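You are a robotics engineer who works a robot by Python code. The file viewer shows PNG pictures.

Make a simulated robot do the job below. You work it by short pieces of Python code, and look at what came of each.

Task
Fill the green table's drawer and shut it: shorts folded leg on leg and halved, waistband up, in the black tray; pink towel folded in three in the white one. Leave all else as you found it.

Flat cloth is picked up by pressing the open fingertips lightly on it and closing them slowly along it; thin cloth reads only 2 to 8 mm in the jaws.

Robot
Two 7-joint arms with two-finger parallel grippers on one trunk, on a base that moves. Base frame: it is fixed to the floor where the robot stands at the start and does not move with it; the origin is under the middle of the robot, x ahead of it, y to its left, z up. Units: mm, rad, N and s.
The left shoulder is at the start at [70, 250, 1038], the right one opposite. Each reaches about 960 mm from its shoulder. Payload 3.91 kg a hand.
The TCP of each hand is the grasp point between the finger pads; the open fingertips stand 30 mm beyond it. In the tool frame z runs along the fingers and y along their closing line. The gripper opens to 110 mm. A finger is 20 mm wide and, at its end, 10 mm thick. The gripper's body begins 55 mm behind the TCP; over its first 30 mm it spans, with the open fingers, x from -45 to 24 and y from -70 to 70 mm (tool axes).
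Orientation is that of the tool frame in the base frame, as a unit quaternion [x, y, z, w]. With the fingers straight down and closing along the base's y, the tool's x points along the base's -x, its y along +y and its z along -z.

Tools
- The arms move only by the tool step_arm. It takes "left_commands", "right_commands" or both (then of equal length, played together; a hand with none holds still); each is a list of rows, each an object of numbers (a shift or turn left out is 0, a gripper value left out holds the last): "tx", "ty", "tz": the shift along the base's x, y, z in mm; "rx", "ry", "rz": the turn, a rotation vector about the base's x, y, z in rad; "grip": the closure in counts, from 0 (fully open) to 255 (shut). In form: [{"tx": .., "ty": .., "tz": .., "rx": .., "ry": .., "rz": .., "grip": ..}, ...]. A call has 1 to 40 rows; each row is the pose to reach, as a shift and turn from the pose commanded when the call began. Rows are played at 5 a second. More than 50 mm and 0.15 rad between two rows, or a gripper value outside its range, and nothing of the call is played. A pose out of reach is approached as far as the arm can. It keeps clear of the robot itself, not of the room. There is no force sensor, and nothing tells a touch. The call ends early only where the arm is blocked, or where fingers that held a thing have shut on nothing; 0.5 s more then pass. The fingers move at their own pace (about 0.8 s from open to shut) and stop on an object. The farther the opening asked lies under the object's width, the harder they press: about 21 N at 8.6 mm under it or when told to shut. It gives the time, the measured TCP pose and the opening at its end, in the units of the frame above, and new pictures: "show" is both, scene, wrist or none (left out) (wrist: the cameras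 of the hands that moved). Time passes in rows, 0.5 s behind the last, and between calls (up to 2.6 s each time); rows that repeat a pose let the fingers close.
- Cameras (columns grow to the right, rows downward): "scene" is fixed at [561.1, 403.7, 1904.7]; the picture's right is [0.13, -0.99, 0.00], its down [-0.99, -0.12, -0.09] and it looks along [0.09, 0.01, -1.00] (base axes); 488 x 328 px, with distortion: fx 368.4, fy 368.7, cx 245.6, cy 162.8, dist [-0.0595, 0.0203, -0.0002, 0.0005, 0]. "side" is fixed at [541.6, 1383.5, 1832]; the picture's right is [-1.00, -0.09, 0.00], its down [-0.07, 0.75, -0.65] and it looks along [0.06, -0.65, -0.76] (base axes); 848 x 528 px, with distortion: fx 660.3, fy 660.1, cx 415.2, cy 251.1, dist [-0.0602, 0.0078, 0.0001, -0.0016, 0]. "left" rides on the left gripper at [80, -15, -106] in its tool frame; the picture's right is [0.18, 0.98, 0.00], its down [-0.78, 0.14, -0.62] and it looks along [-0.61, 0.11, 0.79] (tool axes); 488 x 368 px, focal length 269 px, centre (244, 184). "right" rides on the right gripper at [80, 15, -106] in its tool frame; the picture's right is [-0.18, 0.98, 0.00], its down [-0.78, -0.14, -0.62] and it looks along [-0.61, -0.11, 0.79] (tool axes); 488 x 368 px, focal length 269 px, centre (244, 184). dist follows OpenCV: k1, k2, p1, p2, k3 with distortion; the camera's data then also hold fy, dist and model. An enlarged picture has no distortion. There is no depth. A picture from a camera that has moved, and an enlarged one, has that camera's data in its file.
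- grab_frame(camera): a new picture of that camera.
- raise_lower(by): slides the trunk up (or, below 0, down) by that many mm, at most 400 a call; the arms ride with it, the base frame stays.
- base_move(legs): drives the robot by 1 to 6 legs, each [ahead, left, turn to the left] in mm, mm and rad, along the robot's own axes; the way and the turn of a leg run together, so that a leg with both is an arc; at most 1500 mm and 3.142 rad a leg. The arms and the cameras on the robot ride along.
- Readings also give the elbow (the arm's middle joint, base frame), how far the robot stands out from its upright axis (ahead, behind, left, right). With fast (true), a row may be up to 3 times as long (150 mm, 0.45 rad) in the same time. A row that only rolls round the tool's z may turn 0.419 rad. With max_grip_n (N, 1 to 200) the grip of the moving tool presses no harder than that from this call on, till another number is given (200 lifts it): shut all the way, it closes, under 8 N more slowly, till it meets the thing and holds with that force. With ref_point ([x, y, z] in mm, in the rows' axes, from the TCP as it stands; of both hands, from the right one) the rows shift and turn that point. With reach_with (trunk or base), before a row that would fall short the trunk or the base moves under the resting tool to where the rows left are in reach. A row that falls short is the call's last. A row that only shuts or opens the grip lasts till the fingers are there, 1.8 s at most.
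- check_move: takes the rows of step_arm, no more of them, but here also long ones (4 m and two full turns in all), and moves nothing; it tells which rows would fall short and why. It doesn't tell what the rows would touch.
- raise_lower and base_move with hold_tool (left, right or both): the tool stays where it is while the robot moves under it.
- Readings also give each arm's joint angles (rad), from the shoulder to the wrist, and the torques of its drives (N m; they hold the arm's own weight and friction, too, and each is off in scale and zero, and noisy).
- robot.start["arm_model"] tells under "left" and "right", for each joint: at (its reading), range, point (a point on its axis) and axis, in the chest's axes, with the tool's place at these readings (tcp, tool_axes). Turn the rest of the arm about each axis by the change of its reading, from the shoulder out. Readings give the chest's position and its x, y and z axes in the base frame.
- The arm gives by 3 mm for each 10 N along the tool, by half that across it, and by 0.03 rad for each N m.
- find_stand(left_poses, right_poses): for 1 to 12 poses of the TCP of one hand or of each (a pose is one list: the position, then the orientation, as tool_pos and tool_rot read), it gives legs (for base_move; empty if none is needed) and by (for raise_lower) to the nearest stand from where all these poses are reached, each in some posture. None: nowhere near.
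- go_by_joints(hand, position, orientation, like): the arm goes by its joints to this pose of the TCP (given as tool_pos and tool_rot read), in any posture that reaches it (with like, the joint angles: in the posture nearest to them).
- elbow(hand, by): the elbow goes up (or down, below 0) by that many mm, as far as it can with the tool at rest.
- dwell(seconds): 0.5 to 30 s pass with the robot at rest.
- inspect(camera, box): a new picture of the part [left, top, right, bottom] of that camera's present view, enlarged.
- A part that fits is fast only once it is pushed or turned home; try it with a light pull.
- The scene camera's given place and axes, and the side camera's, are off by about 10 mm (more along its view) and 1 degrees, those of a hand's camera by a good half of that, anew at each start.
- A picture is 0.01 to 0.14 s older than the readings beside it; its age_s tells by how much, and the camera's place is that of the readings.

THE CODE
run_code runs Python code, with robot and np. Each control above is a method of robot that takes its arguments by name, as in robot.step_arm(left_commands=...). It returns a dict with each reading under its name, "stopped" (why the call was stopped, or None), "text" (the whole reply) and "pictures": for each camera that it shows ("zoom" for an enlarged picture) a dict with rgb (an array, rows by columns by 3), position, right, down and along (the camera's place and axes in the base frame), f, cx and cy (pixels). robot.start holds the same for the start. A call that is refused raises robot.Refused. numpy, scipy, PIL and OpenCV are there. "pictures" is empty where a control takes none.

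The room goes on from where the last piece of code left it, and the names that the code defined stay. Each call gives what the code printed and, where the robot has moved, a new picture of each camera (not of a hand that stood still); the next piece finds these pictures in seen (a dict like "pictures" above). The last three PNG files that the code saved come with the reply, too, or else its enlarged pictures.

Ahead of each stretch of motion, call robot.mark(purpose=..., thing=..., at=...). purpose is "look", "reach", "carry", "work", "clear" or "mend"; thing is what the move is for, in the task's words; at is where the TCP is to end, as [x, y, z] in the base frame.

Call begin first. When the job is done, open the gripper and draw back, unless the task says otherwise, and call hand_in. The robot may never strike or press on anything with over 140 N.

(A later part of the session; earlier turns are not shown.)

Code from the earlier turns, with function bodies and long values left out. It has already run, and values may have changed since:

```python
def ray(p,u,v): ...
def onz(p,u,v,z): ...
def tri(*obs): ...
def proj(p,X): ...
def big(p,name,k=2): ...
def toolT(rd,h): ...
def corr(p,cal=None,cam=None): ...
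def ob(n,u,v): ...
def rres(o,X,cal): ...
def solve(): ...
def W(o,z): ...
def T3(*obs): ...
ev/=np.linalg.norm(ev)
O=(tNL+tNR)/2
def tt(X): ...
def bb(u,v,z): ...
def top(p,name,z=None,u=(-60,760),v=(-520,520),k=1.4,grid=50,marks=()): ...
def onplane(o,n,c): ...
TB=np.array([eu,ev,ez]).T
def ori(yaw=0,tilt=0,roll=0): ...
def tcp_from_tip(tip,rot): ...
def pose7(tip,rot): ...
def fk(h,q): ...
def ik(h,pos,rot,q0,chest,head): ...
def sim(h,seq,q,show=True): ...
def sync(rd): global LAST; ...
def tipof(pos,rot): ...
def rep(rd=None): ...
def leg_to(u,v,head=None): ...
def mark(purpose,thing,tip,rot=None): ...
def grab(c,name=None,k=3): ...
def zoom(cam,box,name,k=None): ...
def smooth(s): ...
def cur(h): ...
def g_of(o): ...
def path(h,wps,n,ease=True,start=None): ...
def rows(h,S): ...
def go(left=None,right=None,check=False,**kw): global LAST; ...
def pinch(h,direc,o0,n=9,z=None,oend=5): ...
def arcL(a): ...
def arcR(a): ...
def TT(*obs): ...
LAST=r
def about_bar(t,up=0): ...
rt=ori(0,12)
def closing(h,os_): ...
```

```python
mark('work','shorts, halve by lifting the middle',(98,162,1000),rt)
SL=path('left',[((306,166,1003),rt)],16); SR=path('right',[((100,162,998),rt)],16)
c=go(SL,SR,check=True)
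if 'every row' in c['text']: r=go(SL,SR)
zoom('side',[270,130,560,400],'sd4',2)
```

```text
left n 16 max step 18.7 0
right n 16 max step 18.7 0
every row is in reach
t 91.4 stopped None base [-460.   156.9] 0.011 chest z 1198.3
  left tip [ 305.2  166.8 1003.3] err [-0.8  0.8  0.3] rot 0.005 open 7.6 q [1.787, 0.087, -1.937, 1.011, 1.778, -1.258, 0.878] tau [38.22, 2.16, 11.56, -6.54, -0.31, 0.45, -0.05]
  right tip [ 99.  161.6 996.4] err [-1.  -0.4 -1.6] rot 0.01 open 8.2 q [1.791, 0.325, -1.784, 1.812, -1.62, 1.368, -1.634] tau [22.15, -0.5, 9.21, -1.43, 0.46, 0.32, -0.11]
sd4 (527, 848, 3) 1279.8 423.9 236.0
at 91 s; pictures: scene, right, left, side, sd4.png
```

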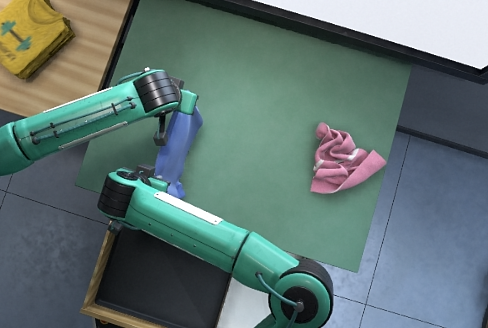

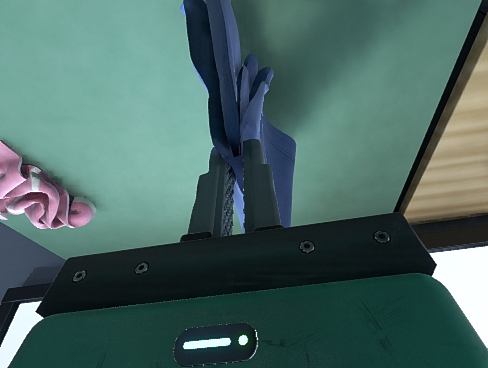

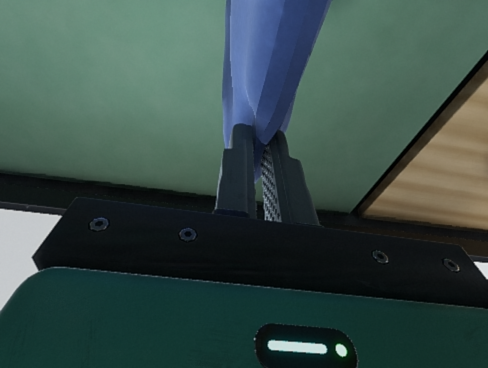

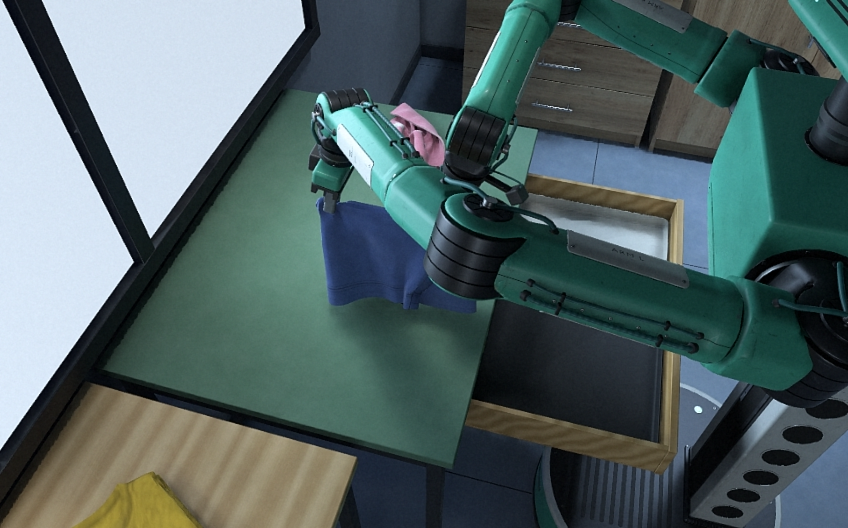

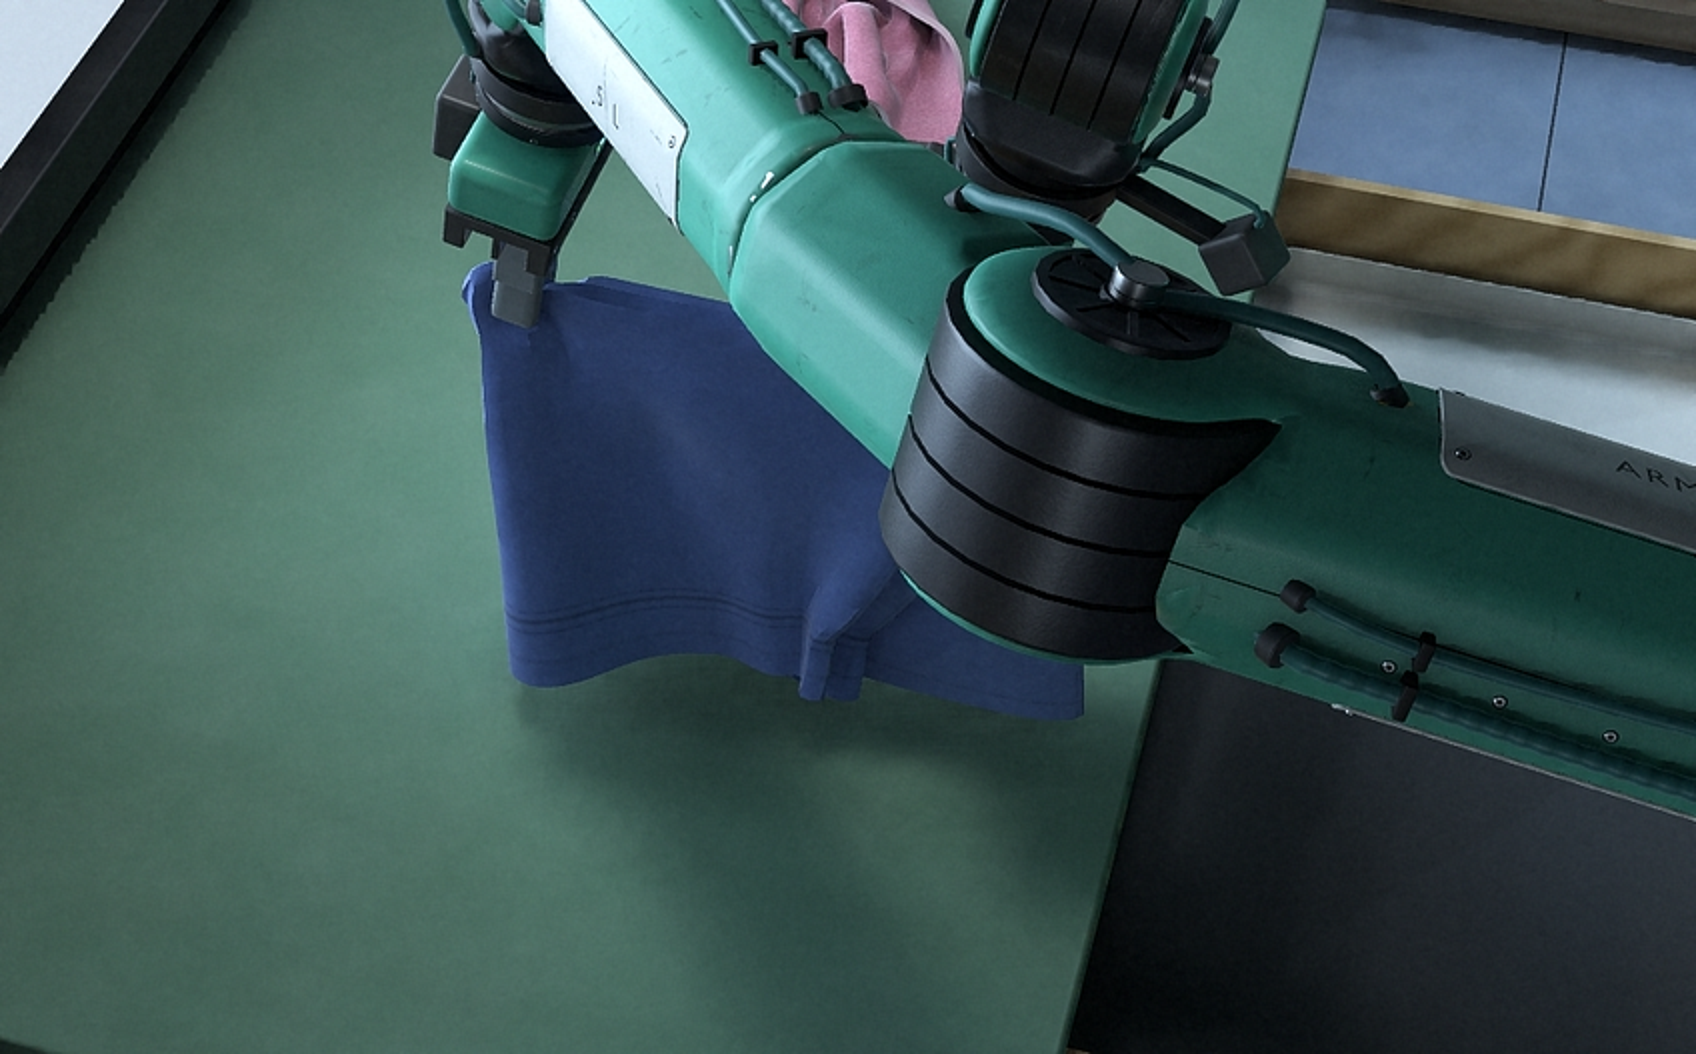

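```python
for z in (650,660,670,680):
    print(z,'divider scene',tt(W(ob('sc8',885,735),z))[:2],'side',tt(W(ob('sd8',900,648),z))[:2],'white right rim',tt(W(ob('sc8',1262,760),z))[:2],tt(W(ob('sd8',900,265),z))[:2],'black FL',tt(W(ob('sc8',122,815),z))[:2])
for z in (625,635,645): print(z,tt(W(ob('sc8',147,795),z))[:2],tt(W(ob('sd8',1275,900),z))[:2], tt(W(ob('sd8',900,728),z))[:2],tt(W(ob('sc8',870,735),z))[:2])
np.set_printoptions(precision=2,suppress=True)
c=(-665,60,1198)
for h,u,z in (('left',-47,5),('right',-253,0)):
    sim(h,[((u+150,66,1000),ori(0,12),c),((u+30,230,985),ori(0,10),c),((u,275,860+z),ori(0,9,5),c),((u,160,750+z),ori(0,9,22),c),((u,45,655+z),ori(0,9,35),c)],np.array(LAST[h+'_joint angles']))
np.set_printoptions(precision=1,suppress=True)
```

```text
650 divider scene [-190.4  -99.4] side [-200.2 -119.6] white right rim [-139.8 -315.4] [-178.8 -336. ] black FL [-362.8  313. ]
660 divider scene [-188.   -99.1] side [-199.1 -110.8] white right rim [-137.8 -313.4] [-177.9 -325.4] black FL [-359.   310.1]
670 divider scene [-185.6  -98.7] side [-198.  -102.1] white right rim [-135.8 -311.3] [-176.9 -314.9] black FL [-355.2  307.1]
680 divider scene [-183.1  -98.4] side [-196.9  -93.4] white right rim [-133.7 -309.3] [-176.  -304.3] black FL [-351.5  304.2]
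625 [-357.1  310. ] [-354.1  -53.6] [-207.1  -99.8] [-199.   -91.6]
635 [-353.5  307.2] [-351.8  -45.6] [-206.   -91.5] [-196.6  -91.4]
645 [-349.8  304.3] [-349.4  -37.6] [-204.8  -83.1] [-194.2  -91.1]
l [ 103   66 1000] [ 1.77  0.08 -1.94  0.97  1.78 -1.26  0.86] 0.0 [-205.  322. 1271.]
l [-17 230 985] [ 1.89  0.59 -2.03  1.66  1.67 -1.19  1.03] 0.0 [-271.  515. 1301.]
l [-47 275 865] [ 1.76  0.62 -2.15  1.72  1.47 -1.09  1.12] 0.0 [-267.  527. 1253.]
l [-47 160 755] [ 1.55  0.14 -2.22  1.4   1.39 -1.25  1.33] 0.0 [-201.  350. 1179.]
l [-47  45 660] [ 1.2  -0.32 -2.29  0.67  1.39 -1.42  1.16] 0.0 [-253.  168. 1054.]
r [-103   66 1000] [ 1.78  0.3  -1.78  1.77 -1.61  1.37 -1.67] 0.0 [-219. -293. 1277.]
r [-223  230  985] [ 1.76 -0.1  -1.73  1.7  -1.57  1.41 -1.34] 0.0 [-210. -130. 1273.]
r [-253  275  860] [ 1.56 -0.21 -1.89  1.63 -1.78  1.22 -1.23] 0.0 [-212.  -88. 1190.]
r [-253  160  750] [ 1.31  0.21 -2.01  1.9  -2.31  0.9  -1.13] 0.0 [-219. -258. 1090.]
r [-253   45  655] [ 1.07  0.58 -2.05  1.86 -2.64  0.47 -1.23] 0.0 [-299. -395. 1027.]
at 91 s; pictures: none, as the robot has not moved
```

```python
mark('carry','shorts, into the black tray',(-253,45,655),ori(0,9,32))
r=robot.base_move(legs=[leg_to(-660,50)]); sync(r); rep(r)
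tl,_=cur('left'); tr,_=cur('right'); print(tl-tr)
SL=path('left',[((10,170,1000),ori(0,11)),((-44,262,940),ori(0,9)),((-47,277,868),ori(0,9,3))],17)
SR=path('right',[((-196,166,995),ori(0,11)),((-250,258,935),ori(0,9)),((-253,273,863),ori(0,9,3))],17)
SL2=path('left',[((-47,160,755),ori(0,9,20)),((-47,45,660),ori(0,9,33))],14,start=SL[-1])
SR2=path('right',[((-253,156,750),ori(0,9,20)),((-253,41,655),ori(0,9,33))],14,start=SR[-1])
c=go(SL+SL2,SR+SR2,check=True)
zoom('side',[350,160,700,480],'sd4',1)
```

```text
t 93.6 stopped None base [-666.2   47.4] -0.001 chest z 1198.1
  left tip [ 105.7   52.4 1004.4] err [0. 0. 0.] rot 0.0 open 7.6 q [1.789, 0.086, -1.939, 1.011, 1.775, -1.26, 0.88] tau [38.15, 2.16, 11.77, -6.57, -0.25, 0.38, 0.05]
  right tip [-100.2   50.1  996.9] err [0. 0. 0.] rot 0.0 open 8.2 q [1.791, 0.321, -1.782, 1.806, -1.616, 1.372, -1.635] tau [21.51, -0.31, 9.03, -1.55, 0.31, 0.23, -0.13]
[205.9   2.3   7.5]
left n 31 max step 29.1 0.051
right n 31 max step 29.1 0.051
every row is in reach
sd4 (527, 848, 3) 1067.1 241.8 149.3
at 94 s; pictures: scene, right, left, side, sd4.png
```

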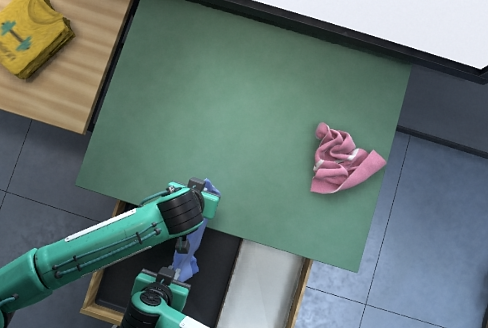

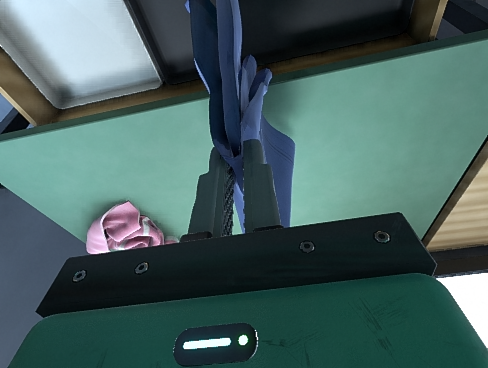

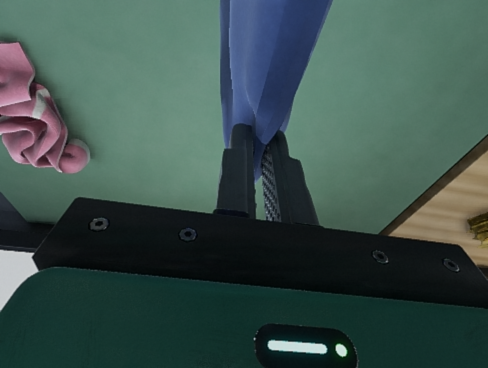

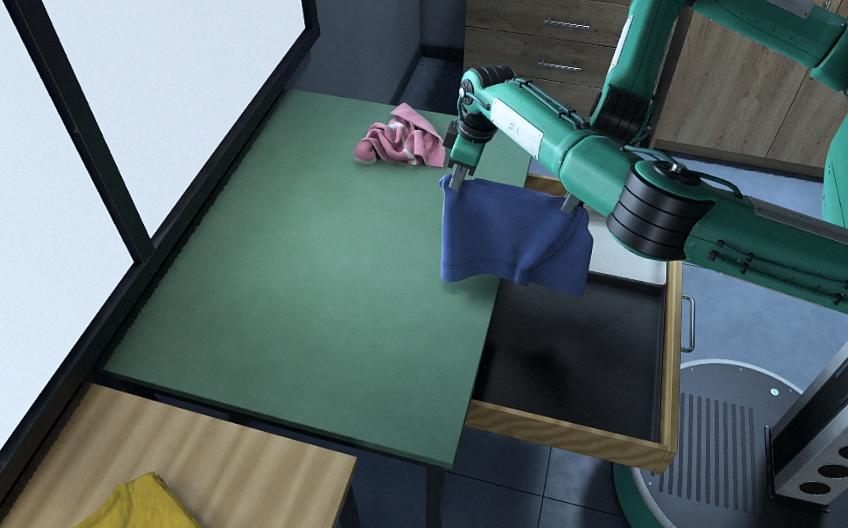

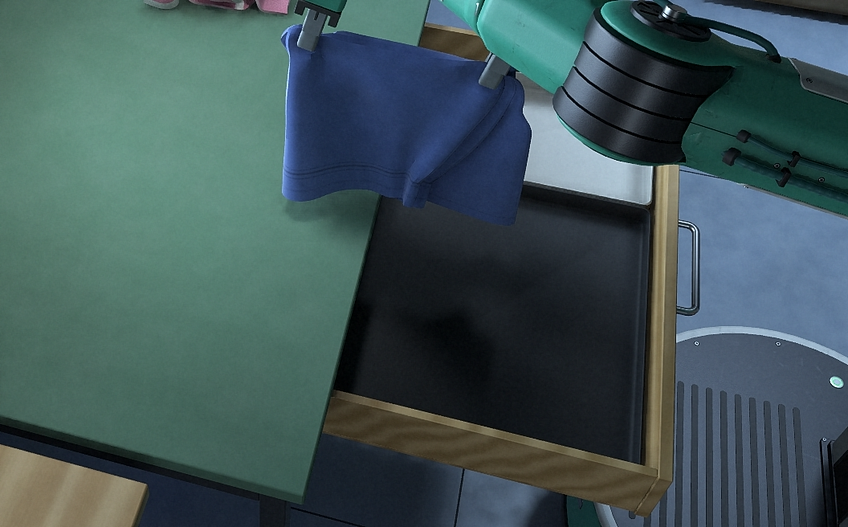

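```python
for px in [(283,197),(513,224),(408,206)]:
    print([tt(onplane(ob('sd4',*px),ev,O@ev+v)) for v in (35,50,70)])
SL=path('left',[((10,160,1000),ori(0,11)),((-44,248,940),ori(0,9)),((-47,263,872),ori(0,9,3))],17)
SR=path('right',[((-196,157,993),ori(0,11)),((-250,245,934),ori(0,9)),((-253,260,866),ori(0,9,3))],17)
r=go(SL,SR)
zoom('side',[440,240,700,480],'sd4',2)
```

```text
[array([129.4,  35. , 691.8]), array([126. ,  50. , 711.3]), array([121.4,  70. , 737.3])]
[array([-171.6,   35. ,  738. ]), array([-169.8,   50. ,  756.7]), array([-167.5,   70. ,  781.6])]
[array([-37.7,  35. , 729.3]), array([-38.2,  50. , 748.2]), array([-38.9,  70. , 773.3])]
t 100.2 stopped None base [-666.    47.4] -0.001 chest z 1197.8
  left tip [-46.8 265.4 870.8] err [ 0.2  2.4 -1.2] rot 0.006 open 7.6 q [1.784, 0.649, -2.15, 1.765, 1.477, -1.068, 1.124] tau [32.08, -0.93, 14.01, -3.05, -0.26, 0.04, 0.03]
  right tip [-252.5  262.   864.3] err [ 0.5  2.  -1.7] rot 0.007 open 8.0 q [1.585, -0.223, -1.88, 1.646, -1.758, 1.265, -1.211] tau [19.1, -0.86, 9.19, 0.46, 0.22, 0.07, -0.01]
sd4 (527, 848, 3) 1421.0 84.2 24.2
at 100 s; pictures: scene, right, left, side, sd4.png
```

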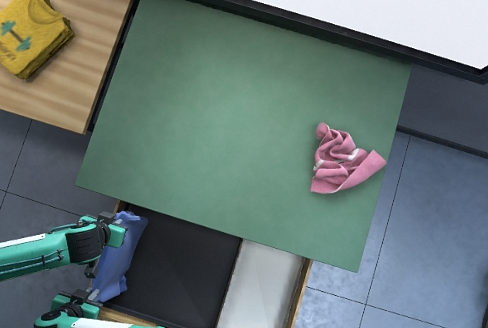

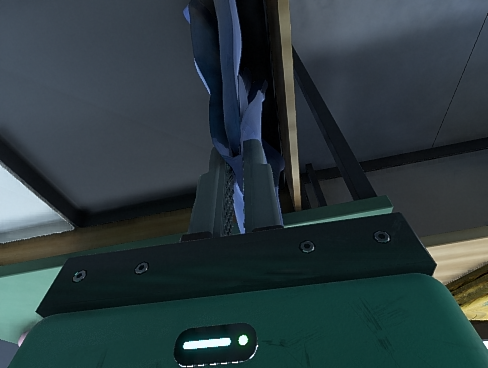

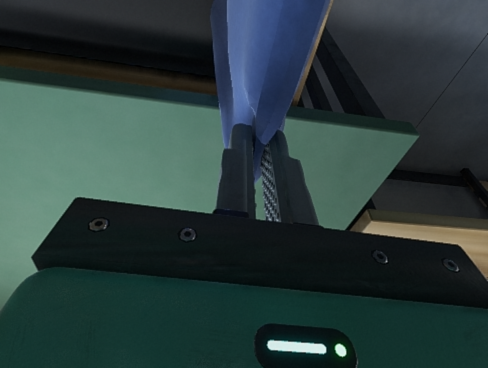

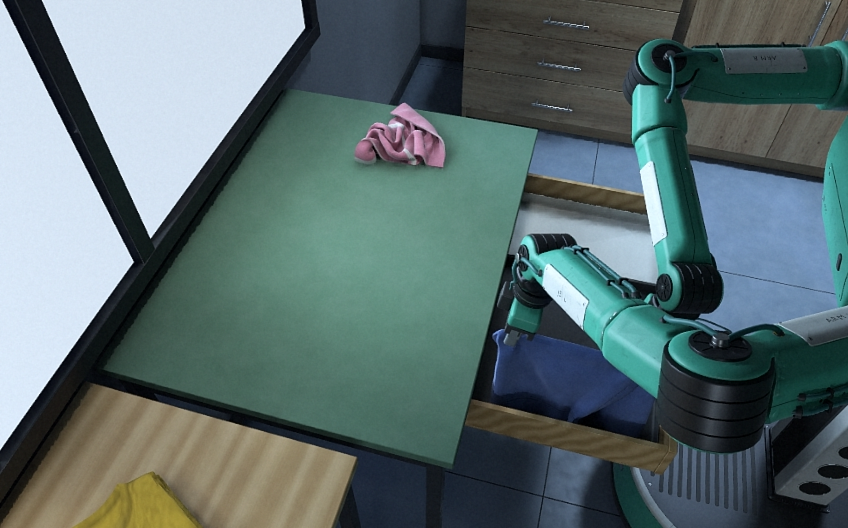

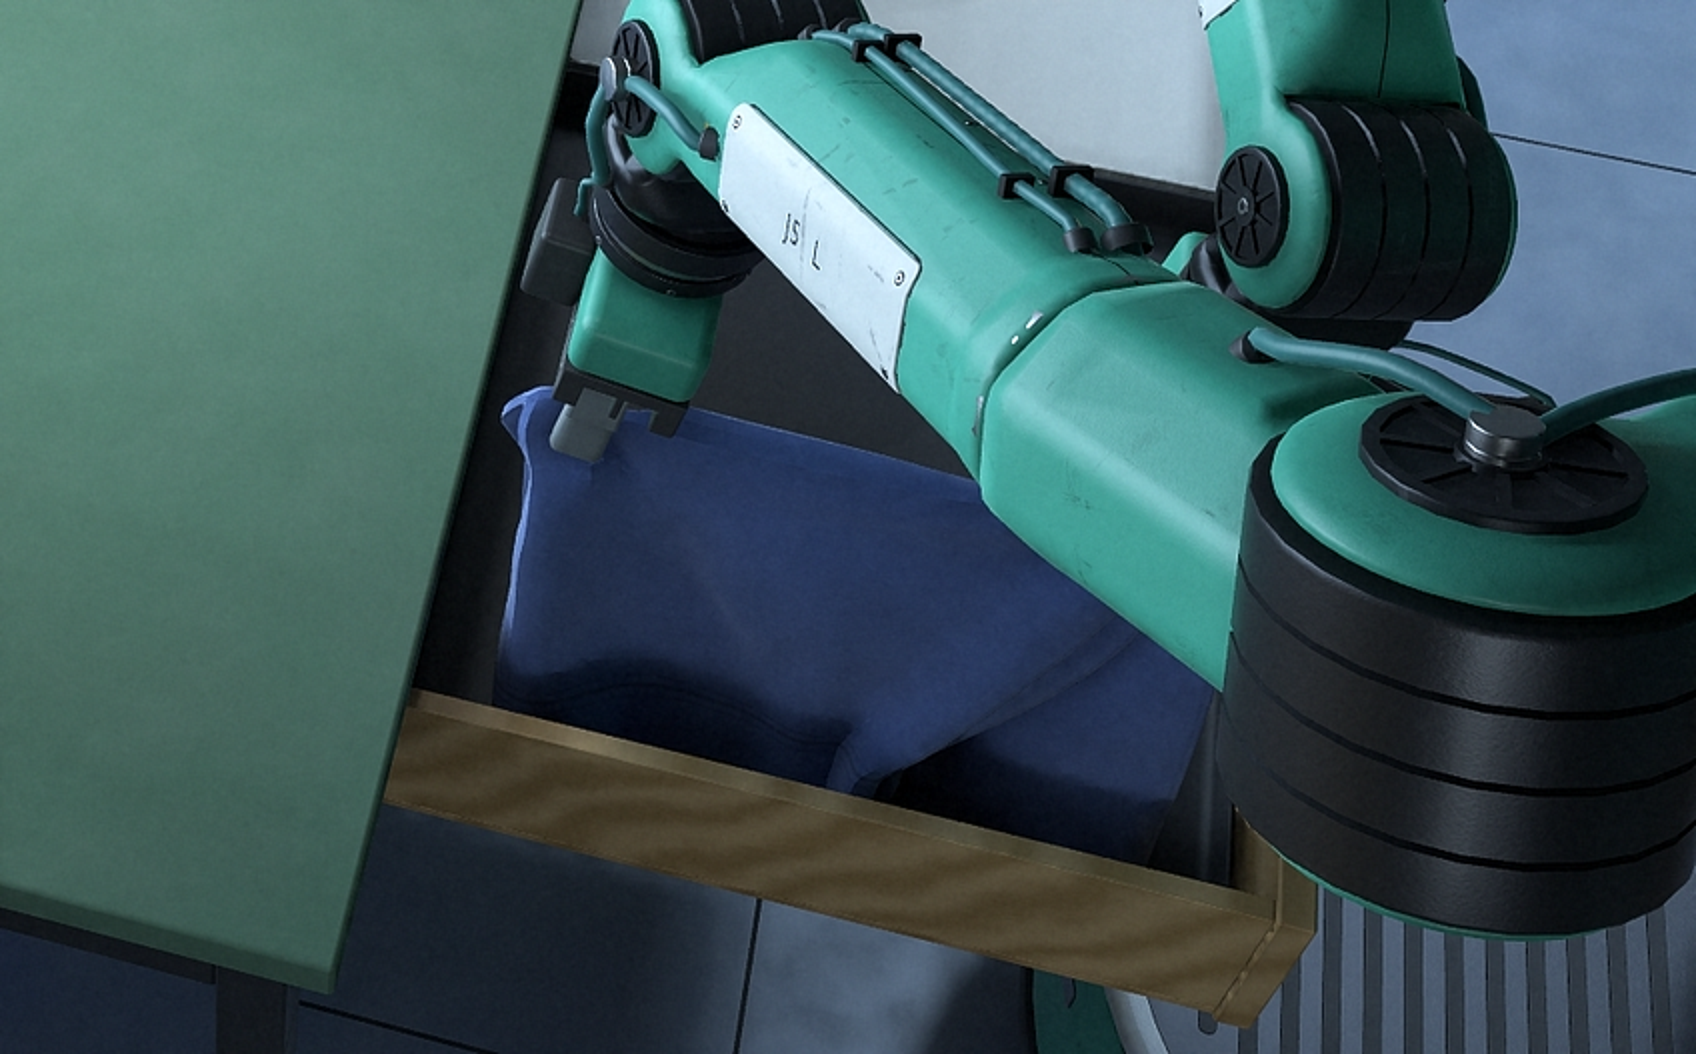

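```python
zoom('right',[150,0,370,230],'r3',3); zoom('scene',[70,190,200,328],'sc8',3)
```

```text
r3 (368, 488, 3) 430.8 218.4 294.4
sc8 (327, 488, 3) 850.4 504.2 -62.9
at 101 s; pictures: r3.png, sc8.png
```

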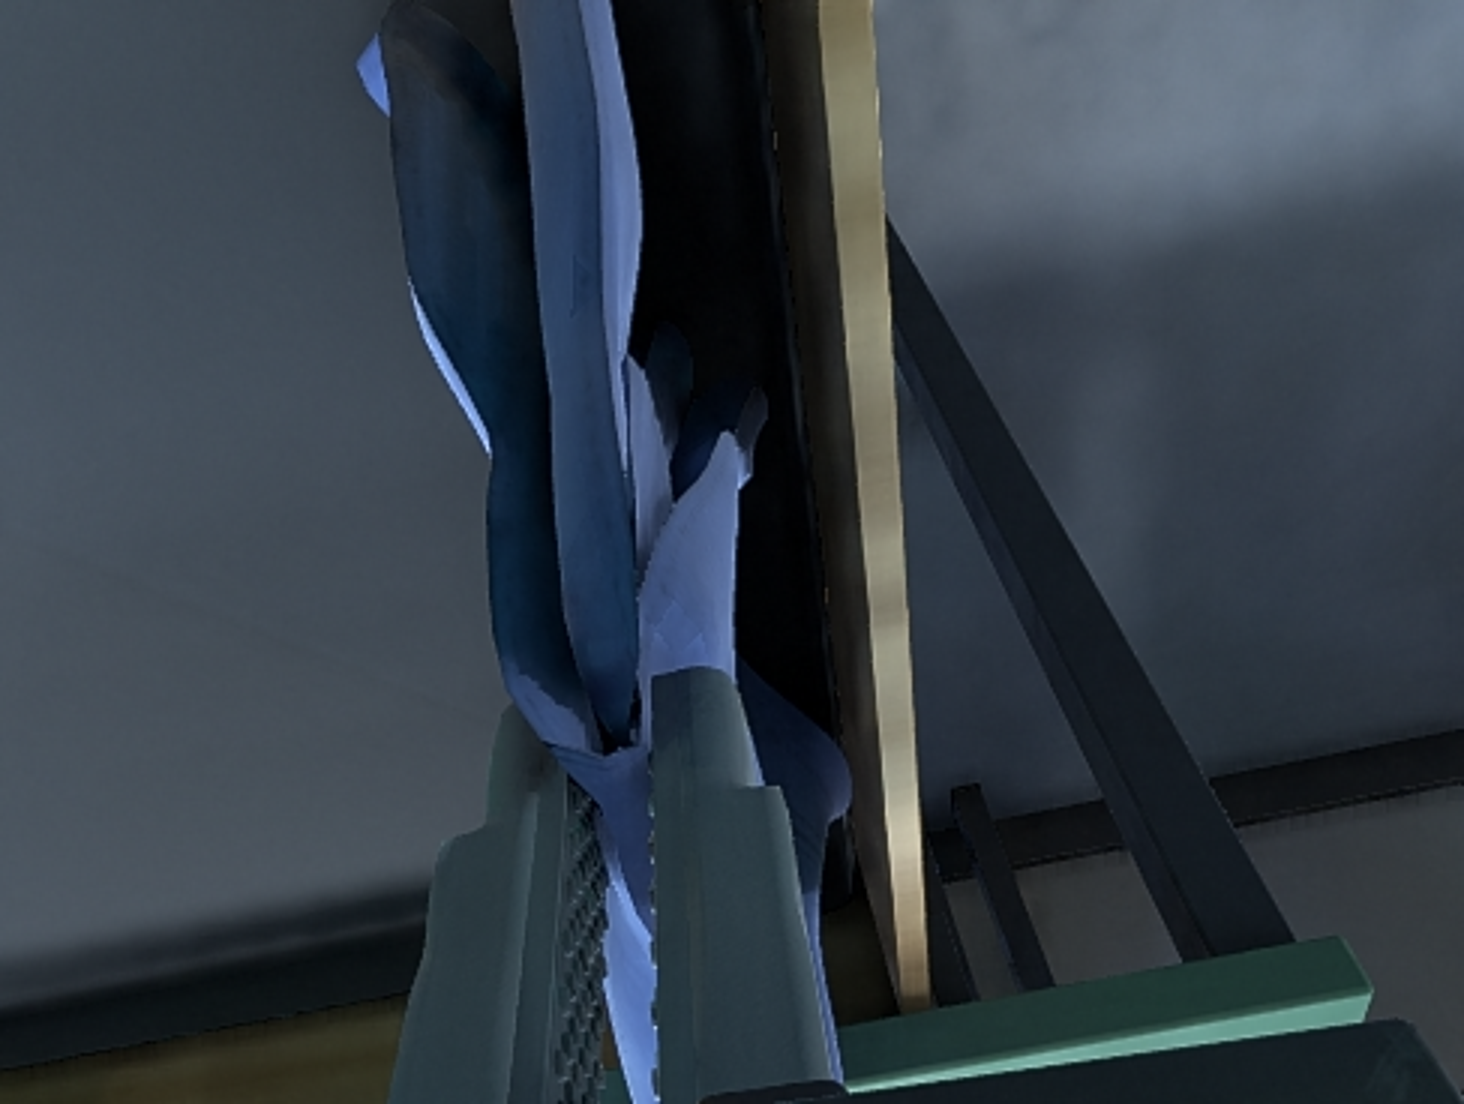

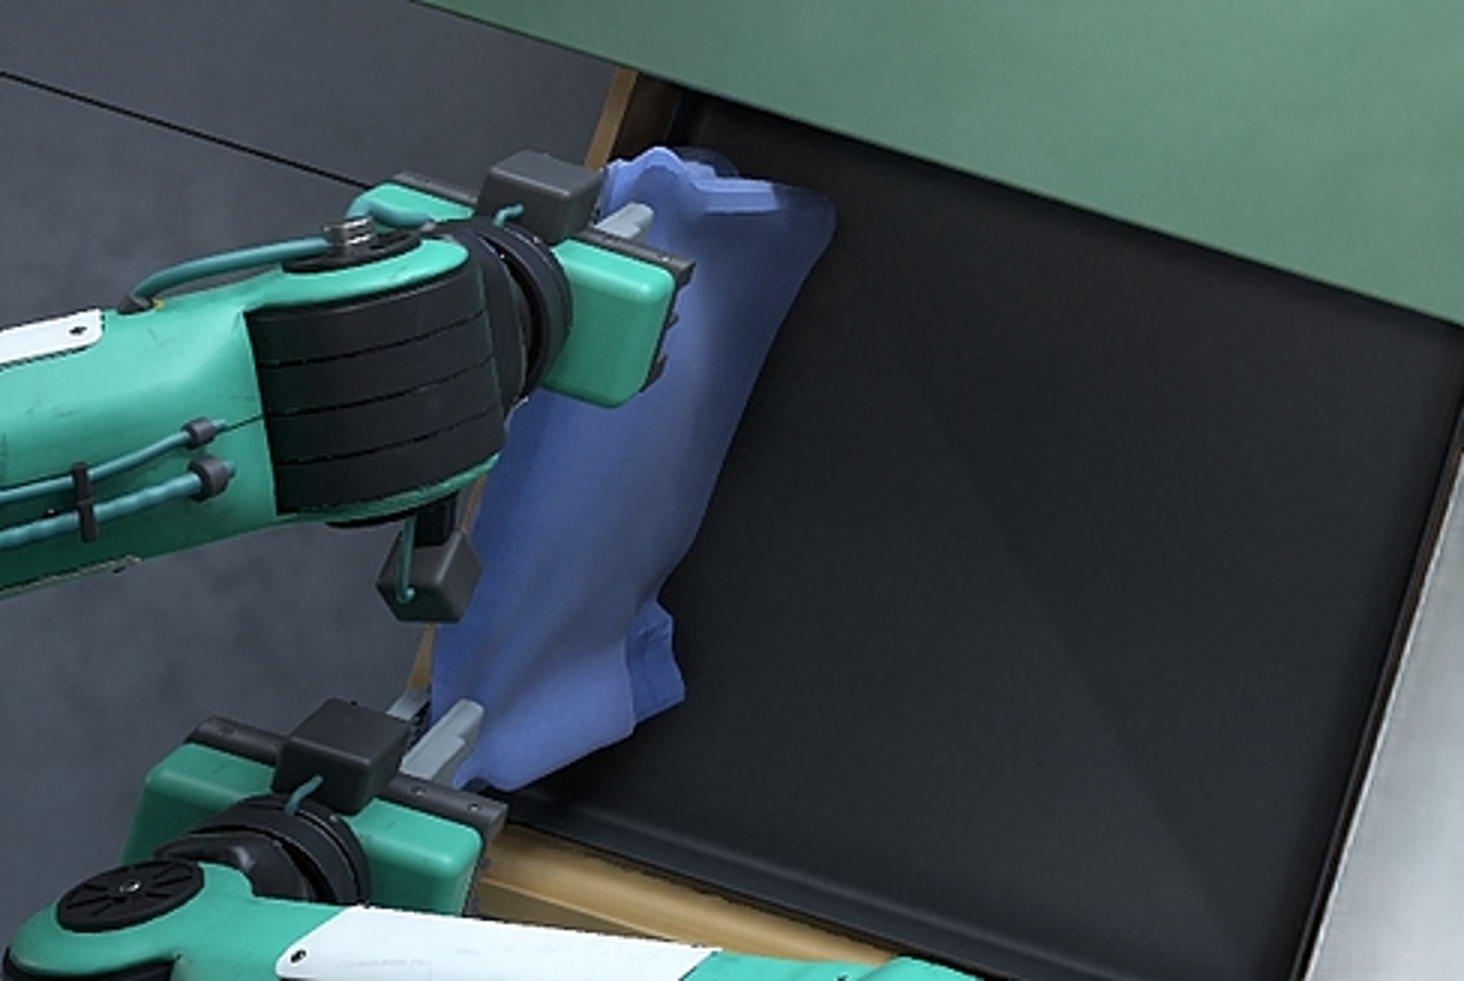

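```python
wp=[(248,847,4),(228,841,7),(203,833,11),(175,806,15),(125,757,21)]
SL=path('left',[((-47,v+3,z+6),ori(0,9,ro)) for v,z,ro in wp],14)
SR=path('right',[((-253,v,z),ori(0,9,ro)) for v,z,ro in wp],14)
SL2=path('left',[((-47,78,714),ori(0,9,27)),((-47,18,663),ori(0,9,33))],9,start=SL[-1])
SR2=path('right',[((-253,75,708),ori(0,9,27)),((-253,15,657),ori(0,9,33))],9,start=SR[-1])
c=go(SL+SL2,SR+SR2,check=True)
r=go(SL,SR)
zoom('right',[150,0,470,240],'r3',2); zoom('side',[440,240,700,480],'sd4',2)
```

```text
left n 23 max step 21.4 0.039
right n 23 max step 21.4 0.039
every row is in reach
t 104.9 stopped None base [-666.    47.4] -0.001 chest z 1197.7
  left tip [-46.6 128.3 762.2] err [ 0.4  0.3 -0.8] rot 0.007 open 7.3 q [1.543, 0.136, -2.168, 1.421, 1.368, -1.285, 1.356] tau [33.56, -0.27, 11.71, -2.59, -0.11, -0.45, 0.0]
  right tip [-252.3  125.4  756.9] err [ 0.7  0.4 -0.1] rot 0.004 open 7.8 q [1.398, 0.237, -2.084, 1.981, -2.32, 0.876, -1.049] tau [19.24, -1.69, 7.72, 2.8, -0.11, -0.08, -0.1]
r3 (368, 488, 3) 410.6 143.4 280.6
sd4 (527, 848, 3) 1421.0 84.2 24.2
at 105 s; pictures: scene, right, left, side, r3.png, sd4.png
```

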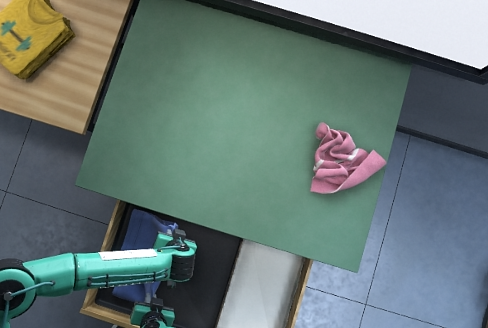

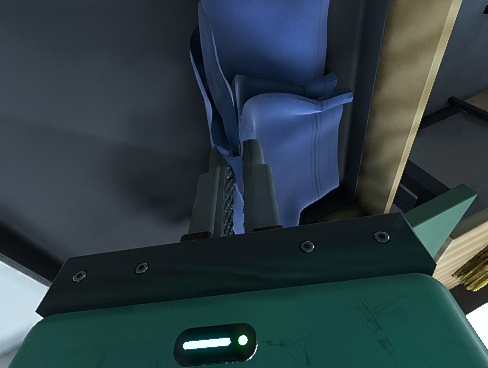

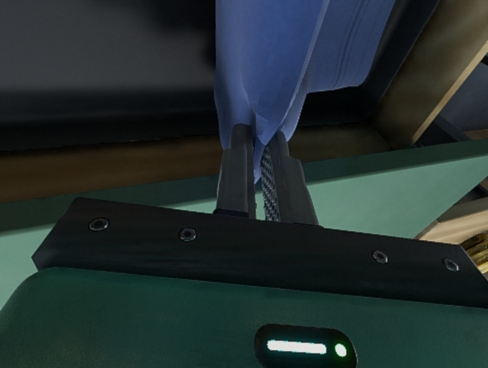

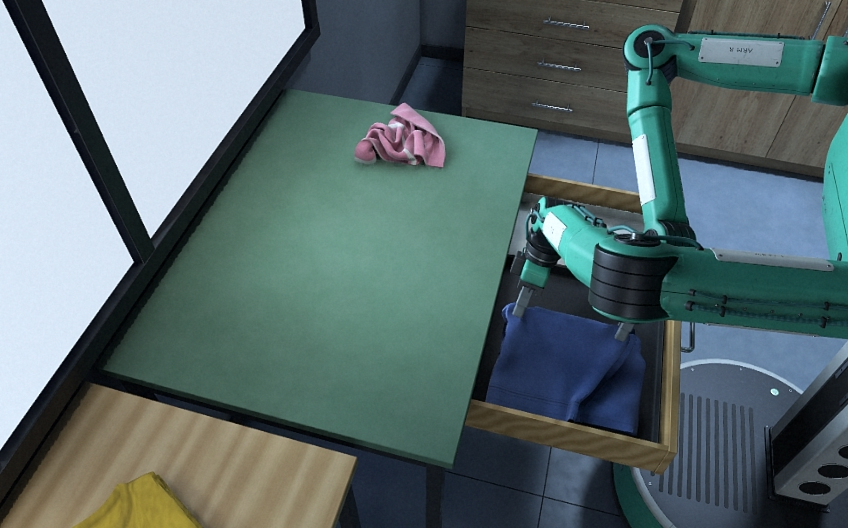

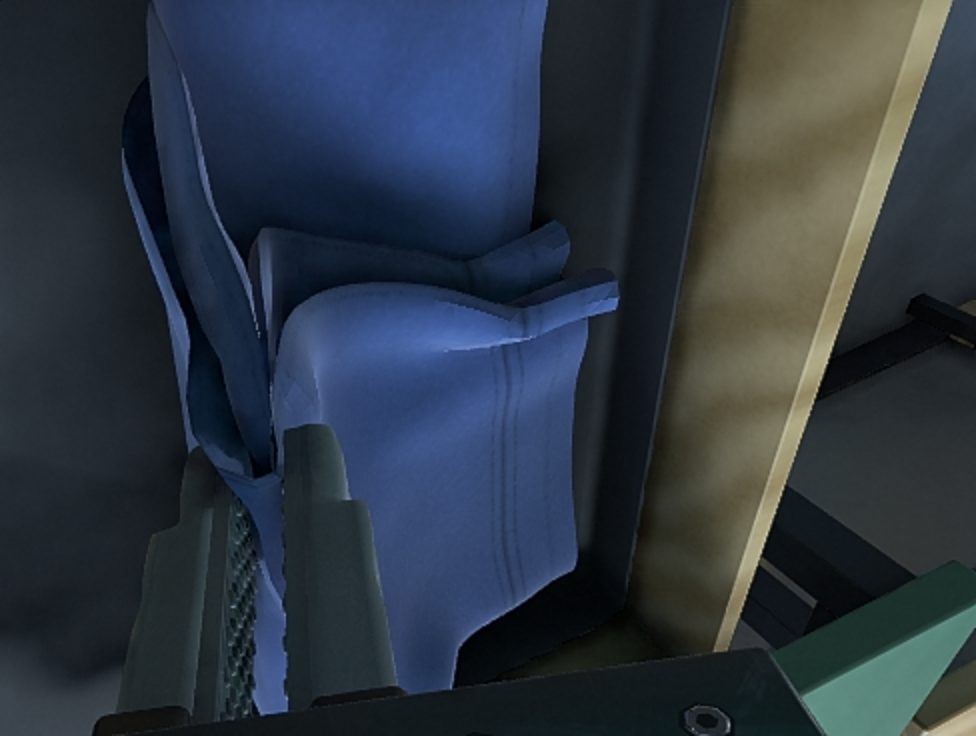

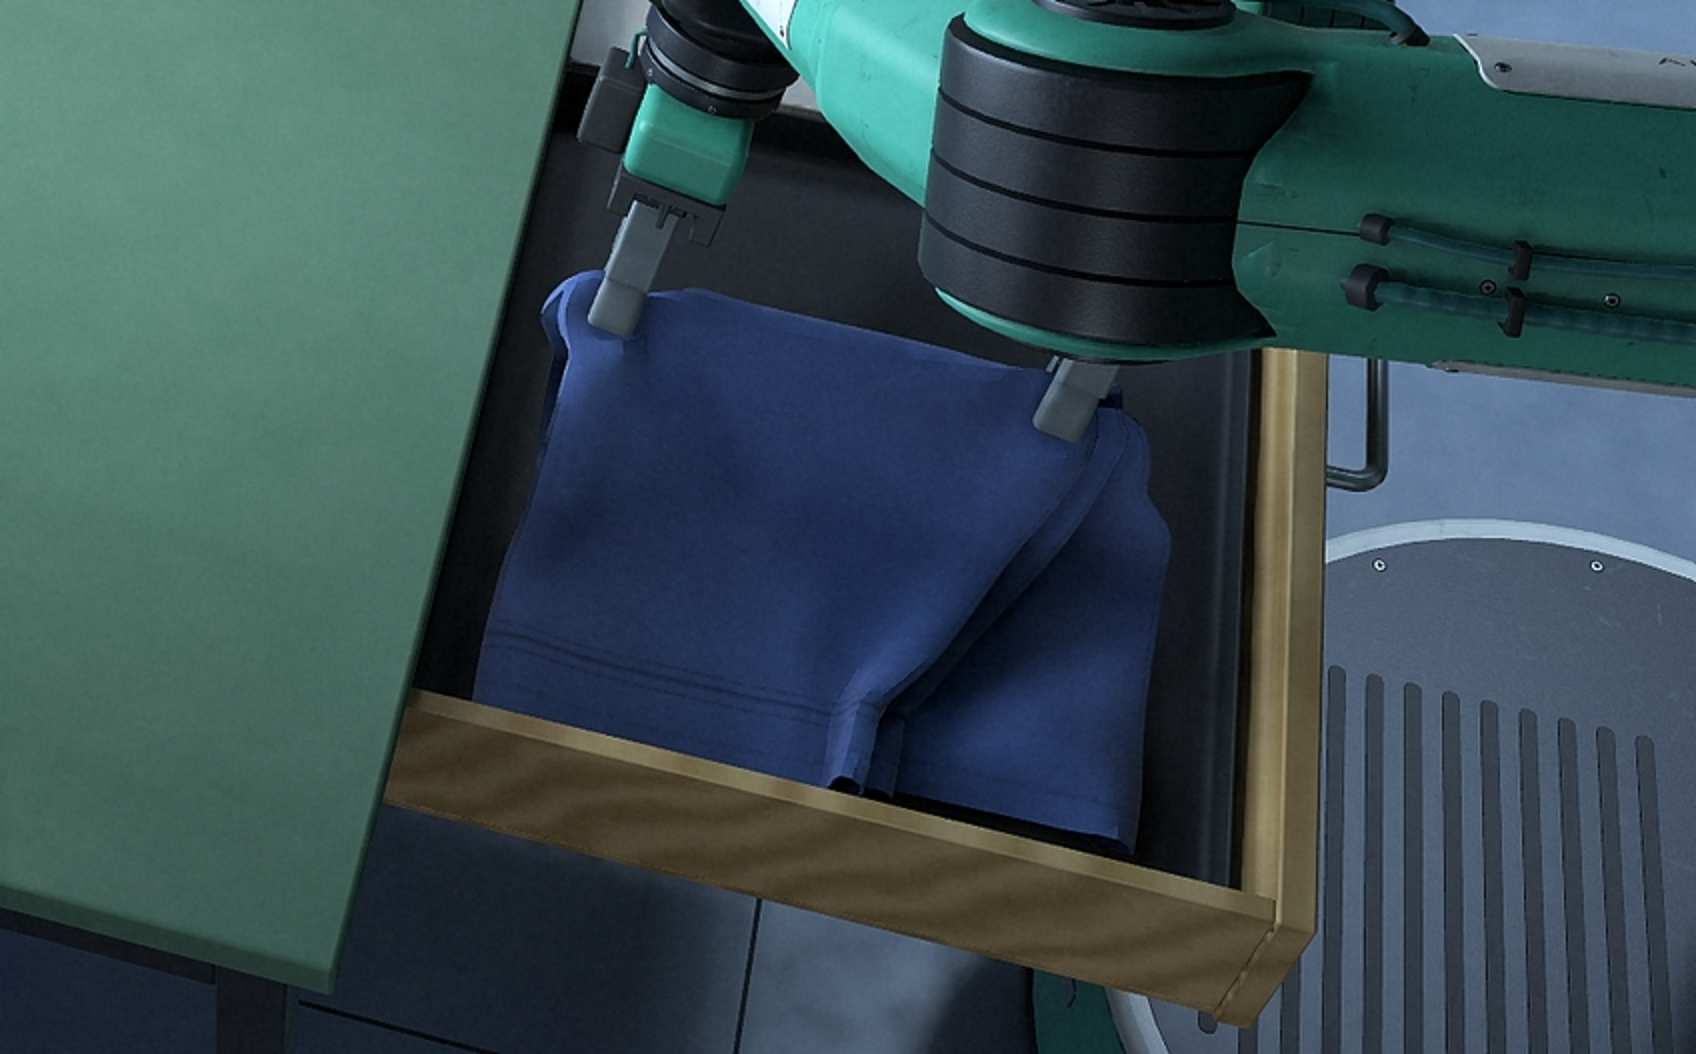

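```python
SL=path('left',[((-47,80,714),ori(0,9,28)),((-47,25,663),ori(0,9,35))],9)
SR=path('right',[((-253,77,708),ori(0,9,28)),((-253,22,657),ori(0,9,35))],9)
c=go(SL,SR,check=True)
if 'every row' in c['text']: r=go(SL,SR)
zoom('side',[440,240,700,480],'sd4',2)
```

```text
left n 9 max step 20.8 0.034
right n 9 max step 20.8 0.034
every row is in reach
t 107.4 stopped None base [-666.    47.4] -0.001 chest z 1197.8
  left tip [-46.7  23.8 662.4] err [ 0.3 -1.2 -0.6] rot 0.004 open 7.3 q [1.141, -0.29, -2.058, 0.684, 1.143, -1.522, 1.154] tau [30.64, -6.3, 6.71, -1.96, -0.19, -0.27, 0.03]
  right tip [-252.4   22.   657.8] err [0.6 0.  0.8] rot 0.005 open 8.0 q [1.031, 0.639, -1.995, 1.902, -2.639, 0.496, -1.295] tau [13.86, 2.92, 4.88, 4.51, -0.06, -0.01, -0.06]
sd4 (527, 848, 3) 1421.0 84.2 24.2
at 107 s; pictures: scene, right, left, side, sd4.png
```

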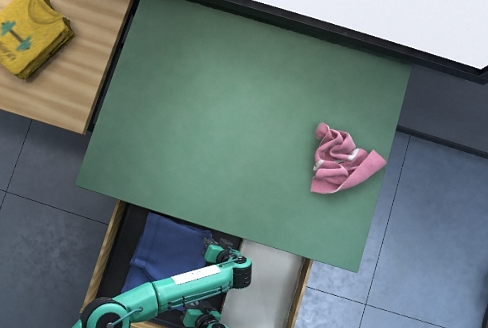

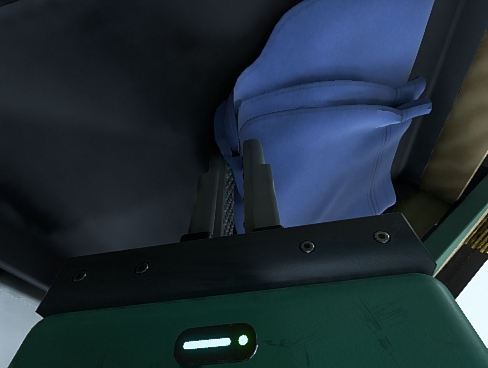

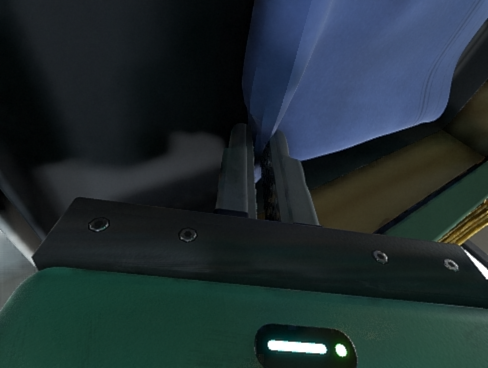

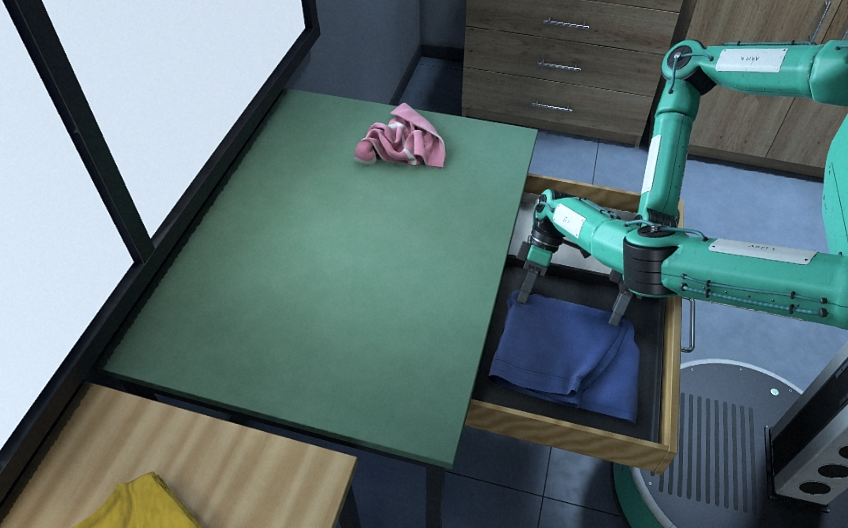

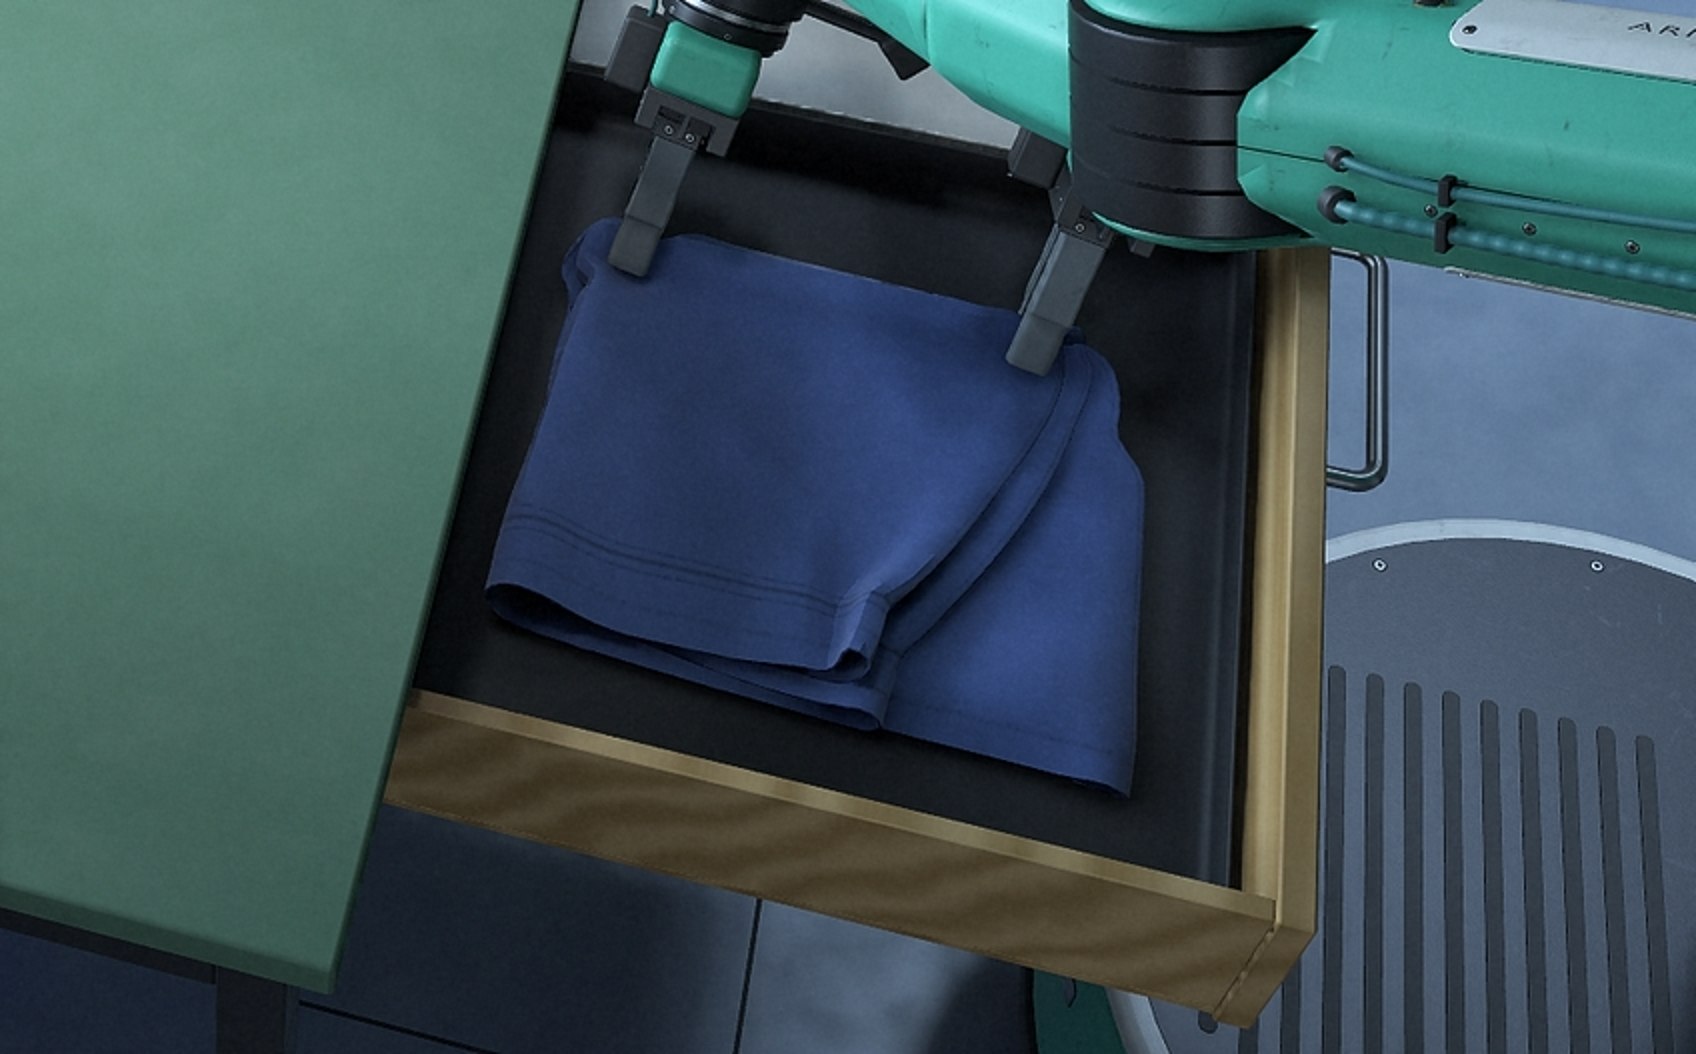

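```python
mark('clear','shorts',(-253,-10,720),ori(0,9,30))
def release(h,o=32,back=38):
    t,rr=cur(h); a=TB.T@rr.apply([0,0,1.])
    return [(t+[0,0,2],rr,g_of(20)),(t+[0,0,4]-a*3,rr,g_of(o)),(t+[0,0,4]-a*back*.45,rr,g_of(o)),(t+[0,0,4]-a*back,rr,g_of(o))]
SL=release('left'); SR=release('right')
SL+=path('left',[((-70,40,790),ori(-5,6,18)),((-110,130,890),ori(-50,3,0),55)],18,start=SL[-1])
SR+=path('right',[((-245,-60,780),ori(0,9,18)),((-120,-190,880),ori(-8,10,0),45),((20,-190,900),ori(-16,12,-8),45)],18,start=SR[-1])
c=go(SL,SR,check=True)
if 'every row' in c['text']: r=go(SL,SR)
zoom('side',[440,240,700,480],'sd4',2); top(grab('scene'),'top',z=650,u=(-400,100),v=(-400,400),k=1.6);
```

```text
left n 22 max step 20.9 0.082
right n 22 max step 35.6 0.074
every row is in reach
t 112.3 stopped None base [-666.    47.4] -0.001 chest z 1198.6
  left tip [-109.7  129.7  889.3] err [ 0.3 -0.3 -0.7] rot 0.003 open 54.4 q [1.525, 0.506, -1.744, 1.819, 1.429, -1.381, 0.457] tau [30.76, -0.24, 14.47, 0.87, 0.19, -0.15, 0.05]
  right tip [  20.8 -189.5  899.3] err [ 0.8  0.5 -0.7] rot 0.006 open 43.9 q [1.761, 0.611, -2.075, 1.58, -1.681, 1.173, -1.873] tau [23.7, -0.86, 8.31, -1.9, -0.2, 0.26, -0.06]
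sd4 (527, 848, 3) 1421.0 84.2 24.2
at 112 s; pictures: scene, right, left, side, sd4.png, top.png
```

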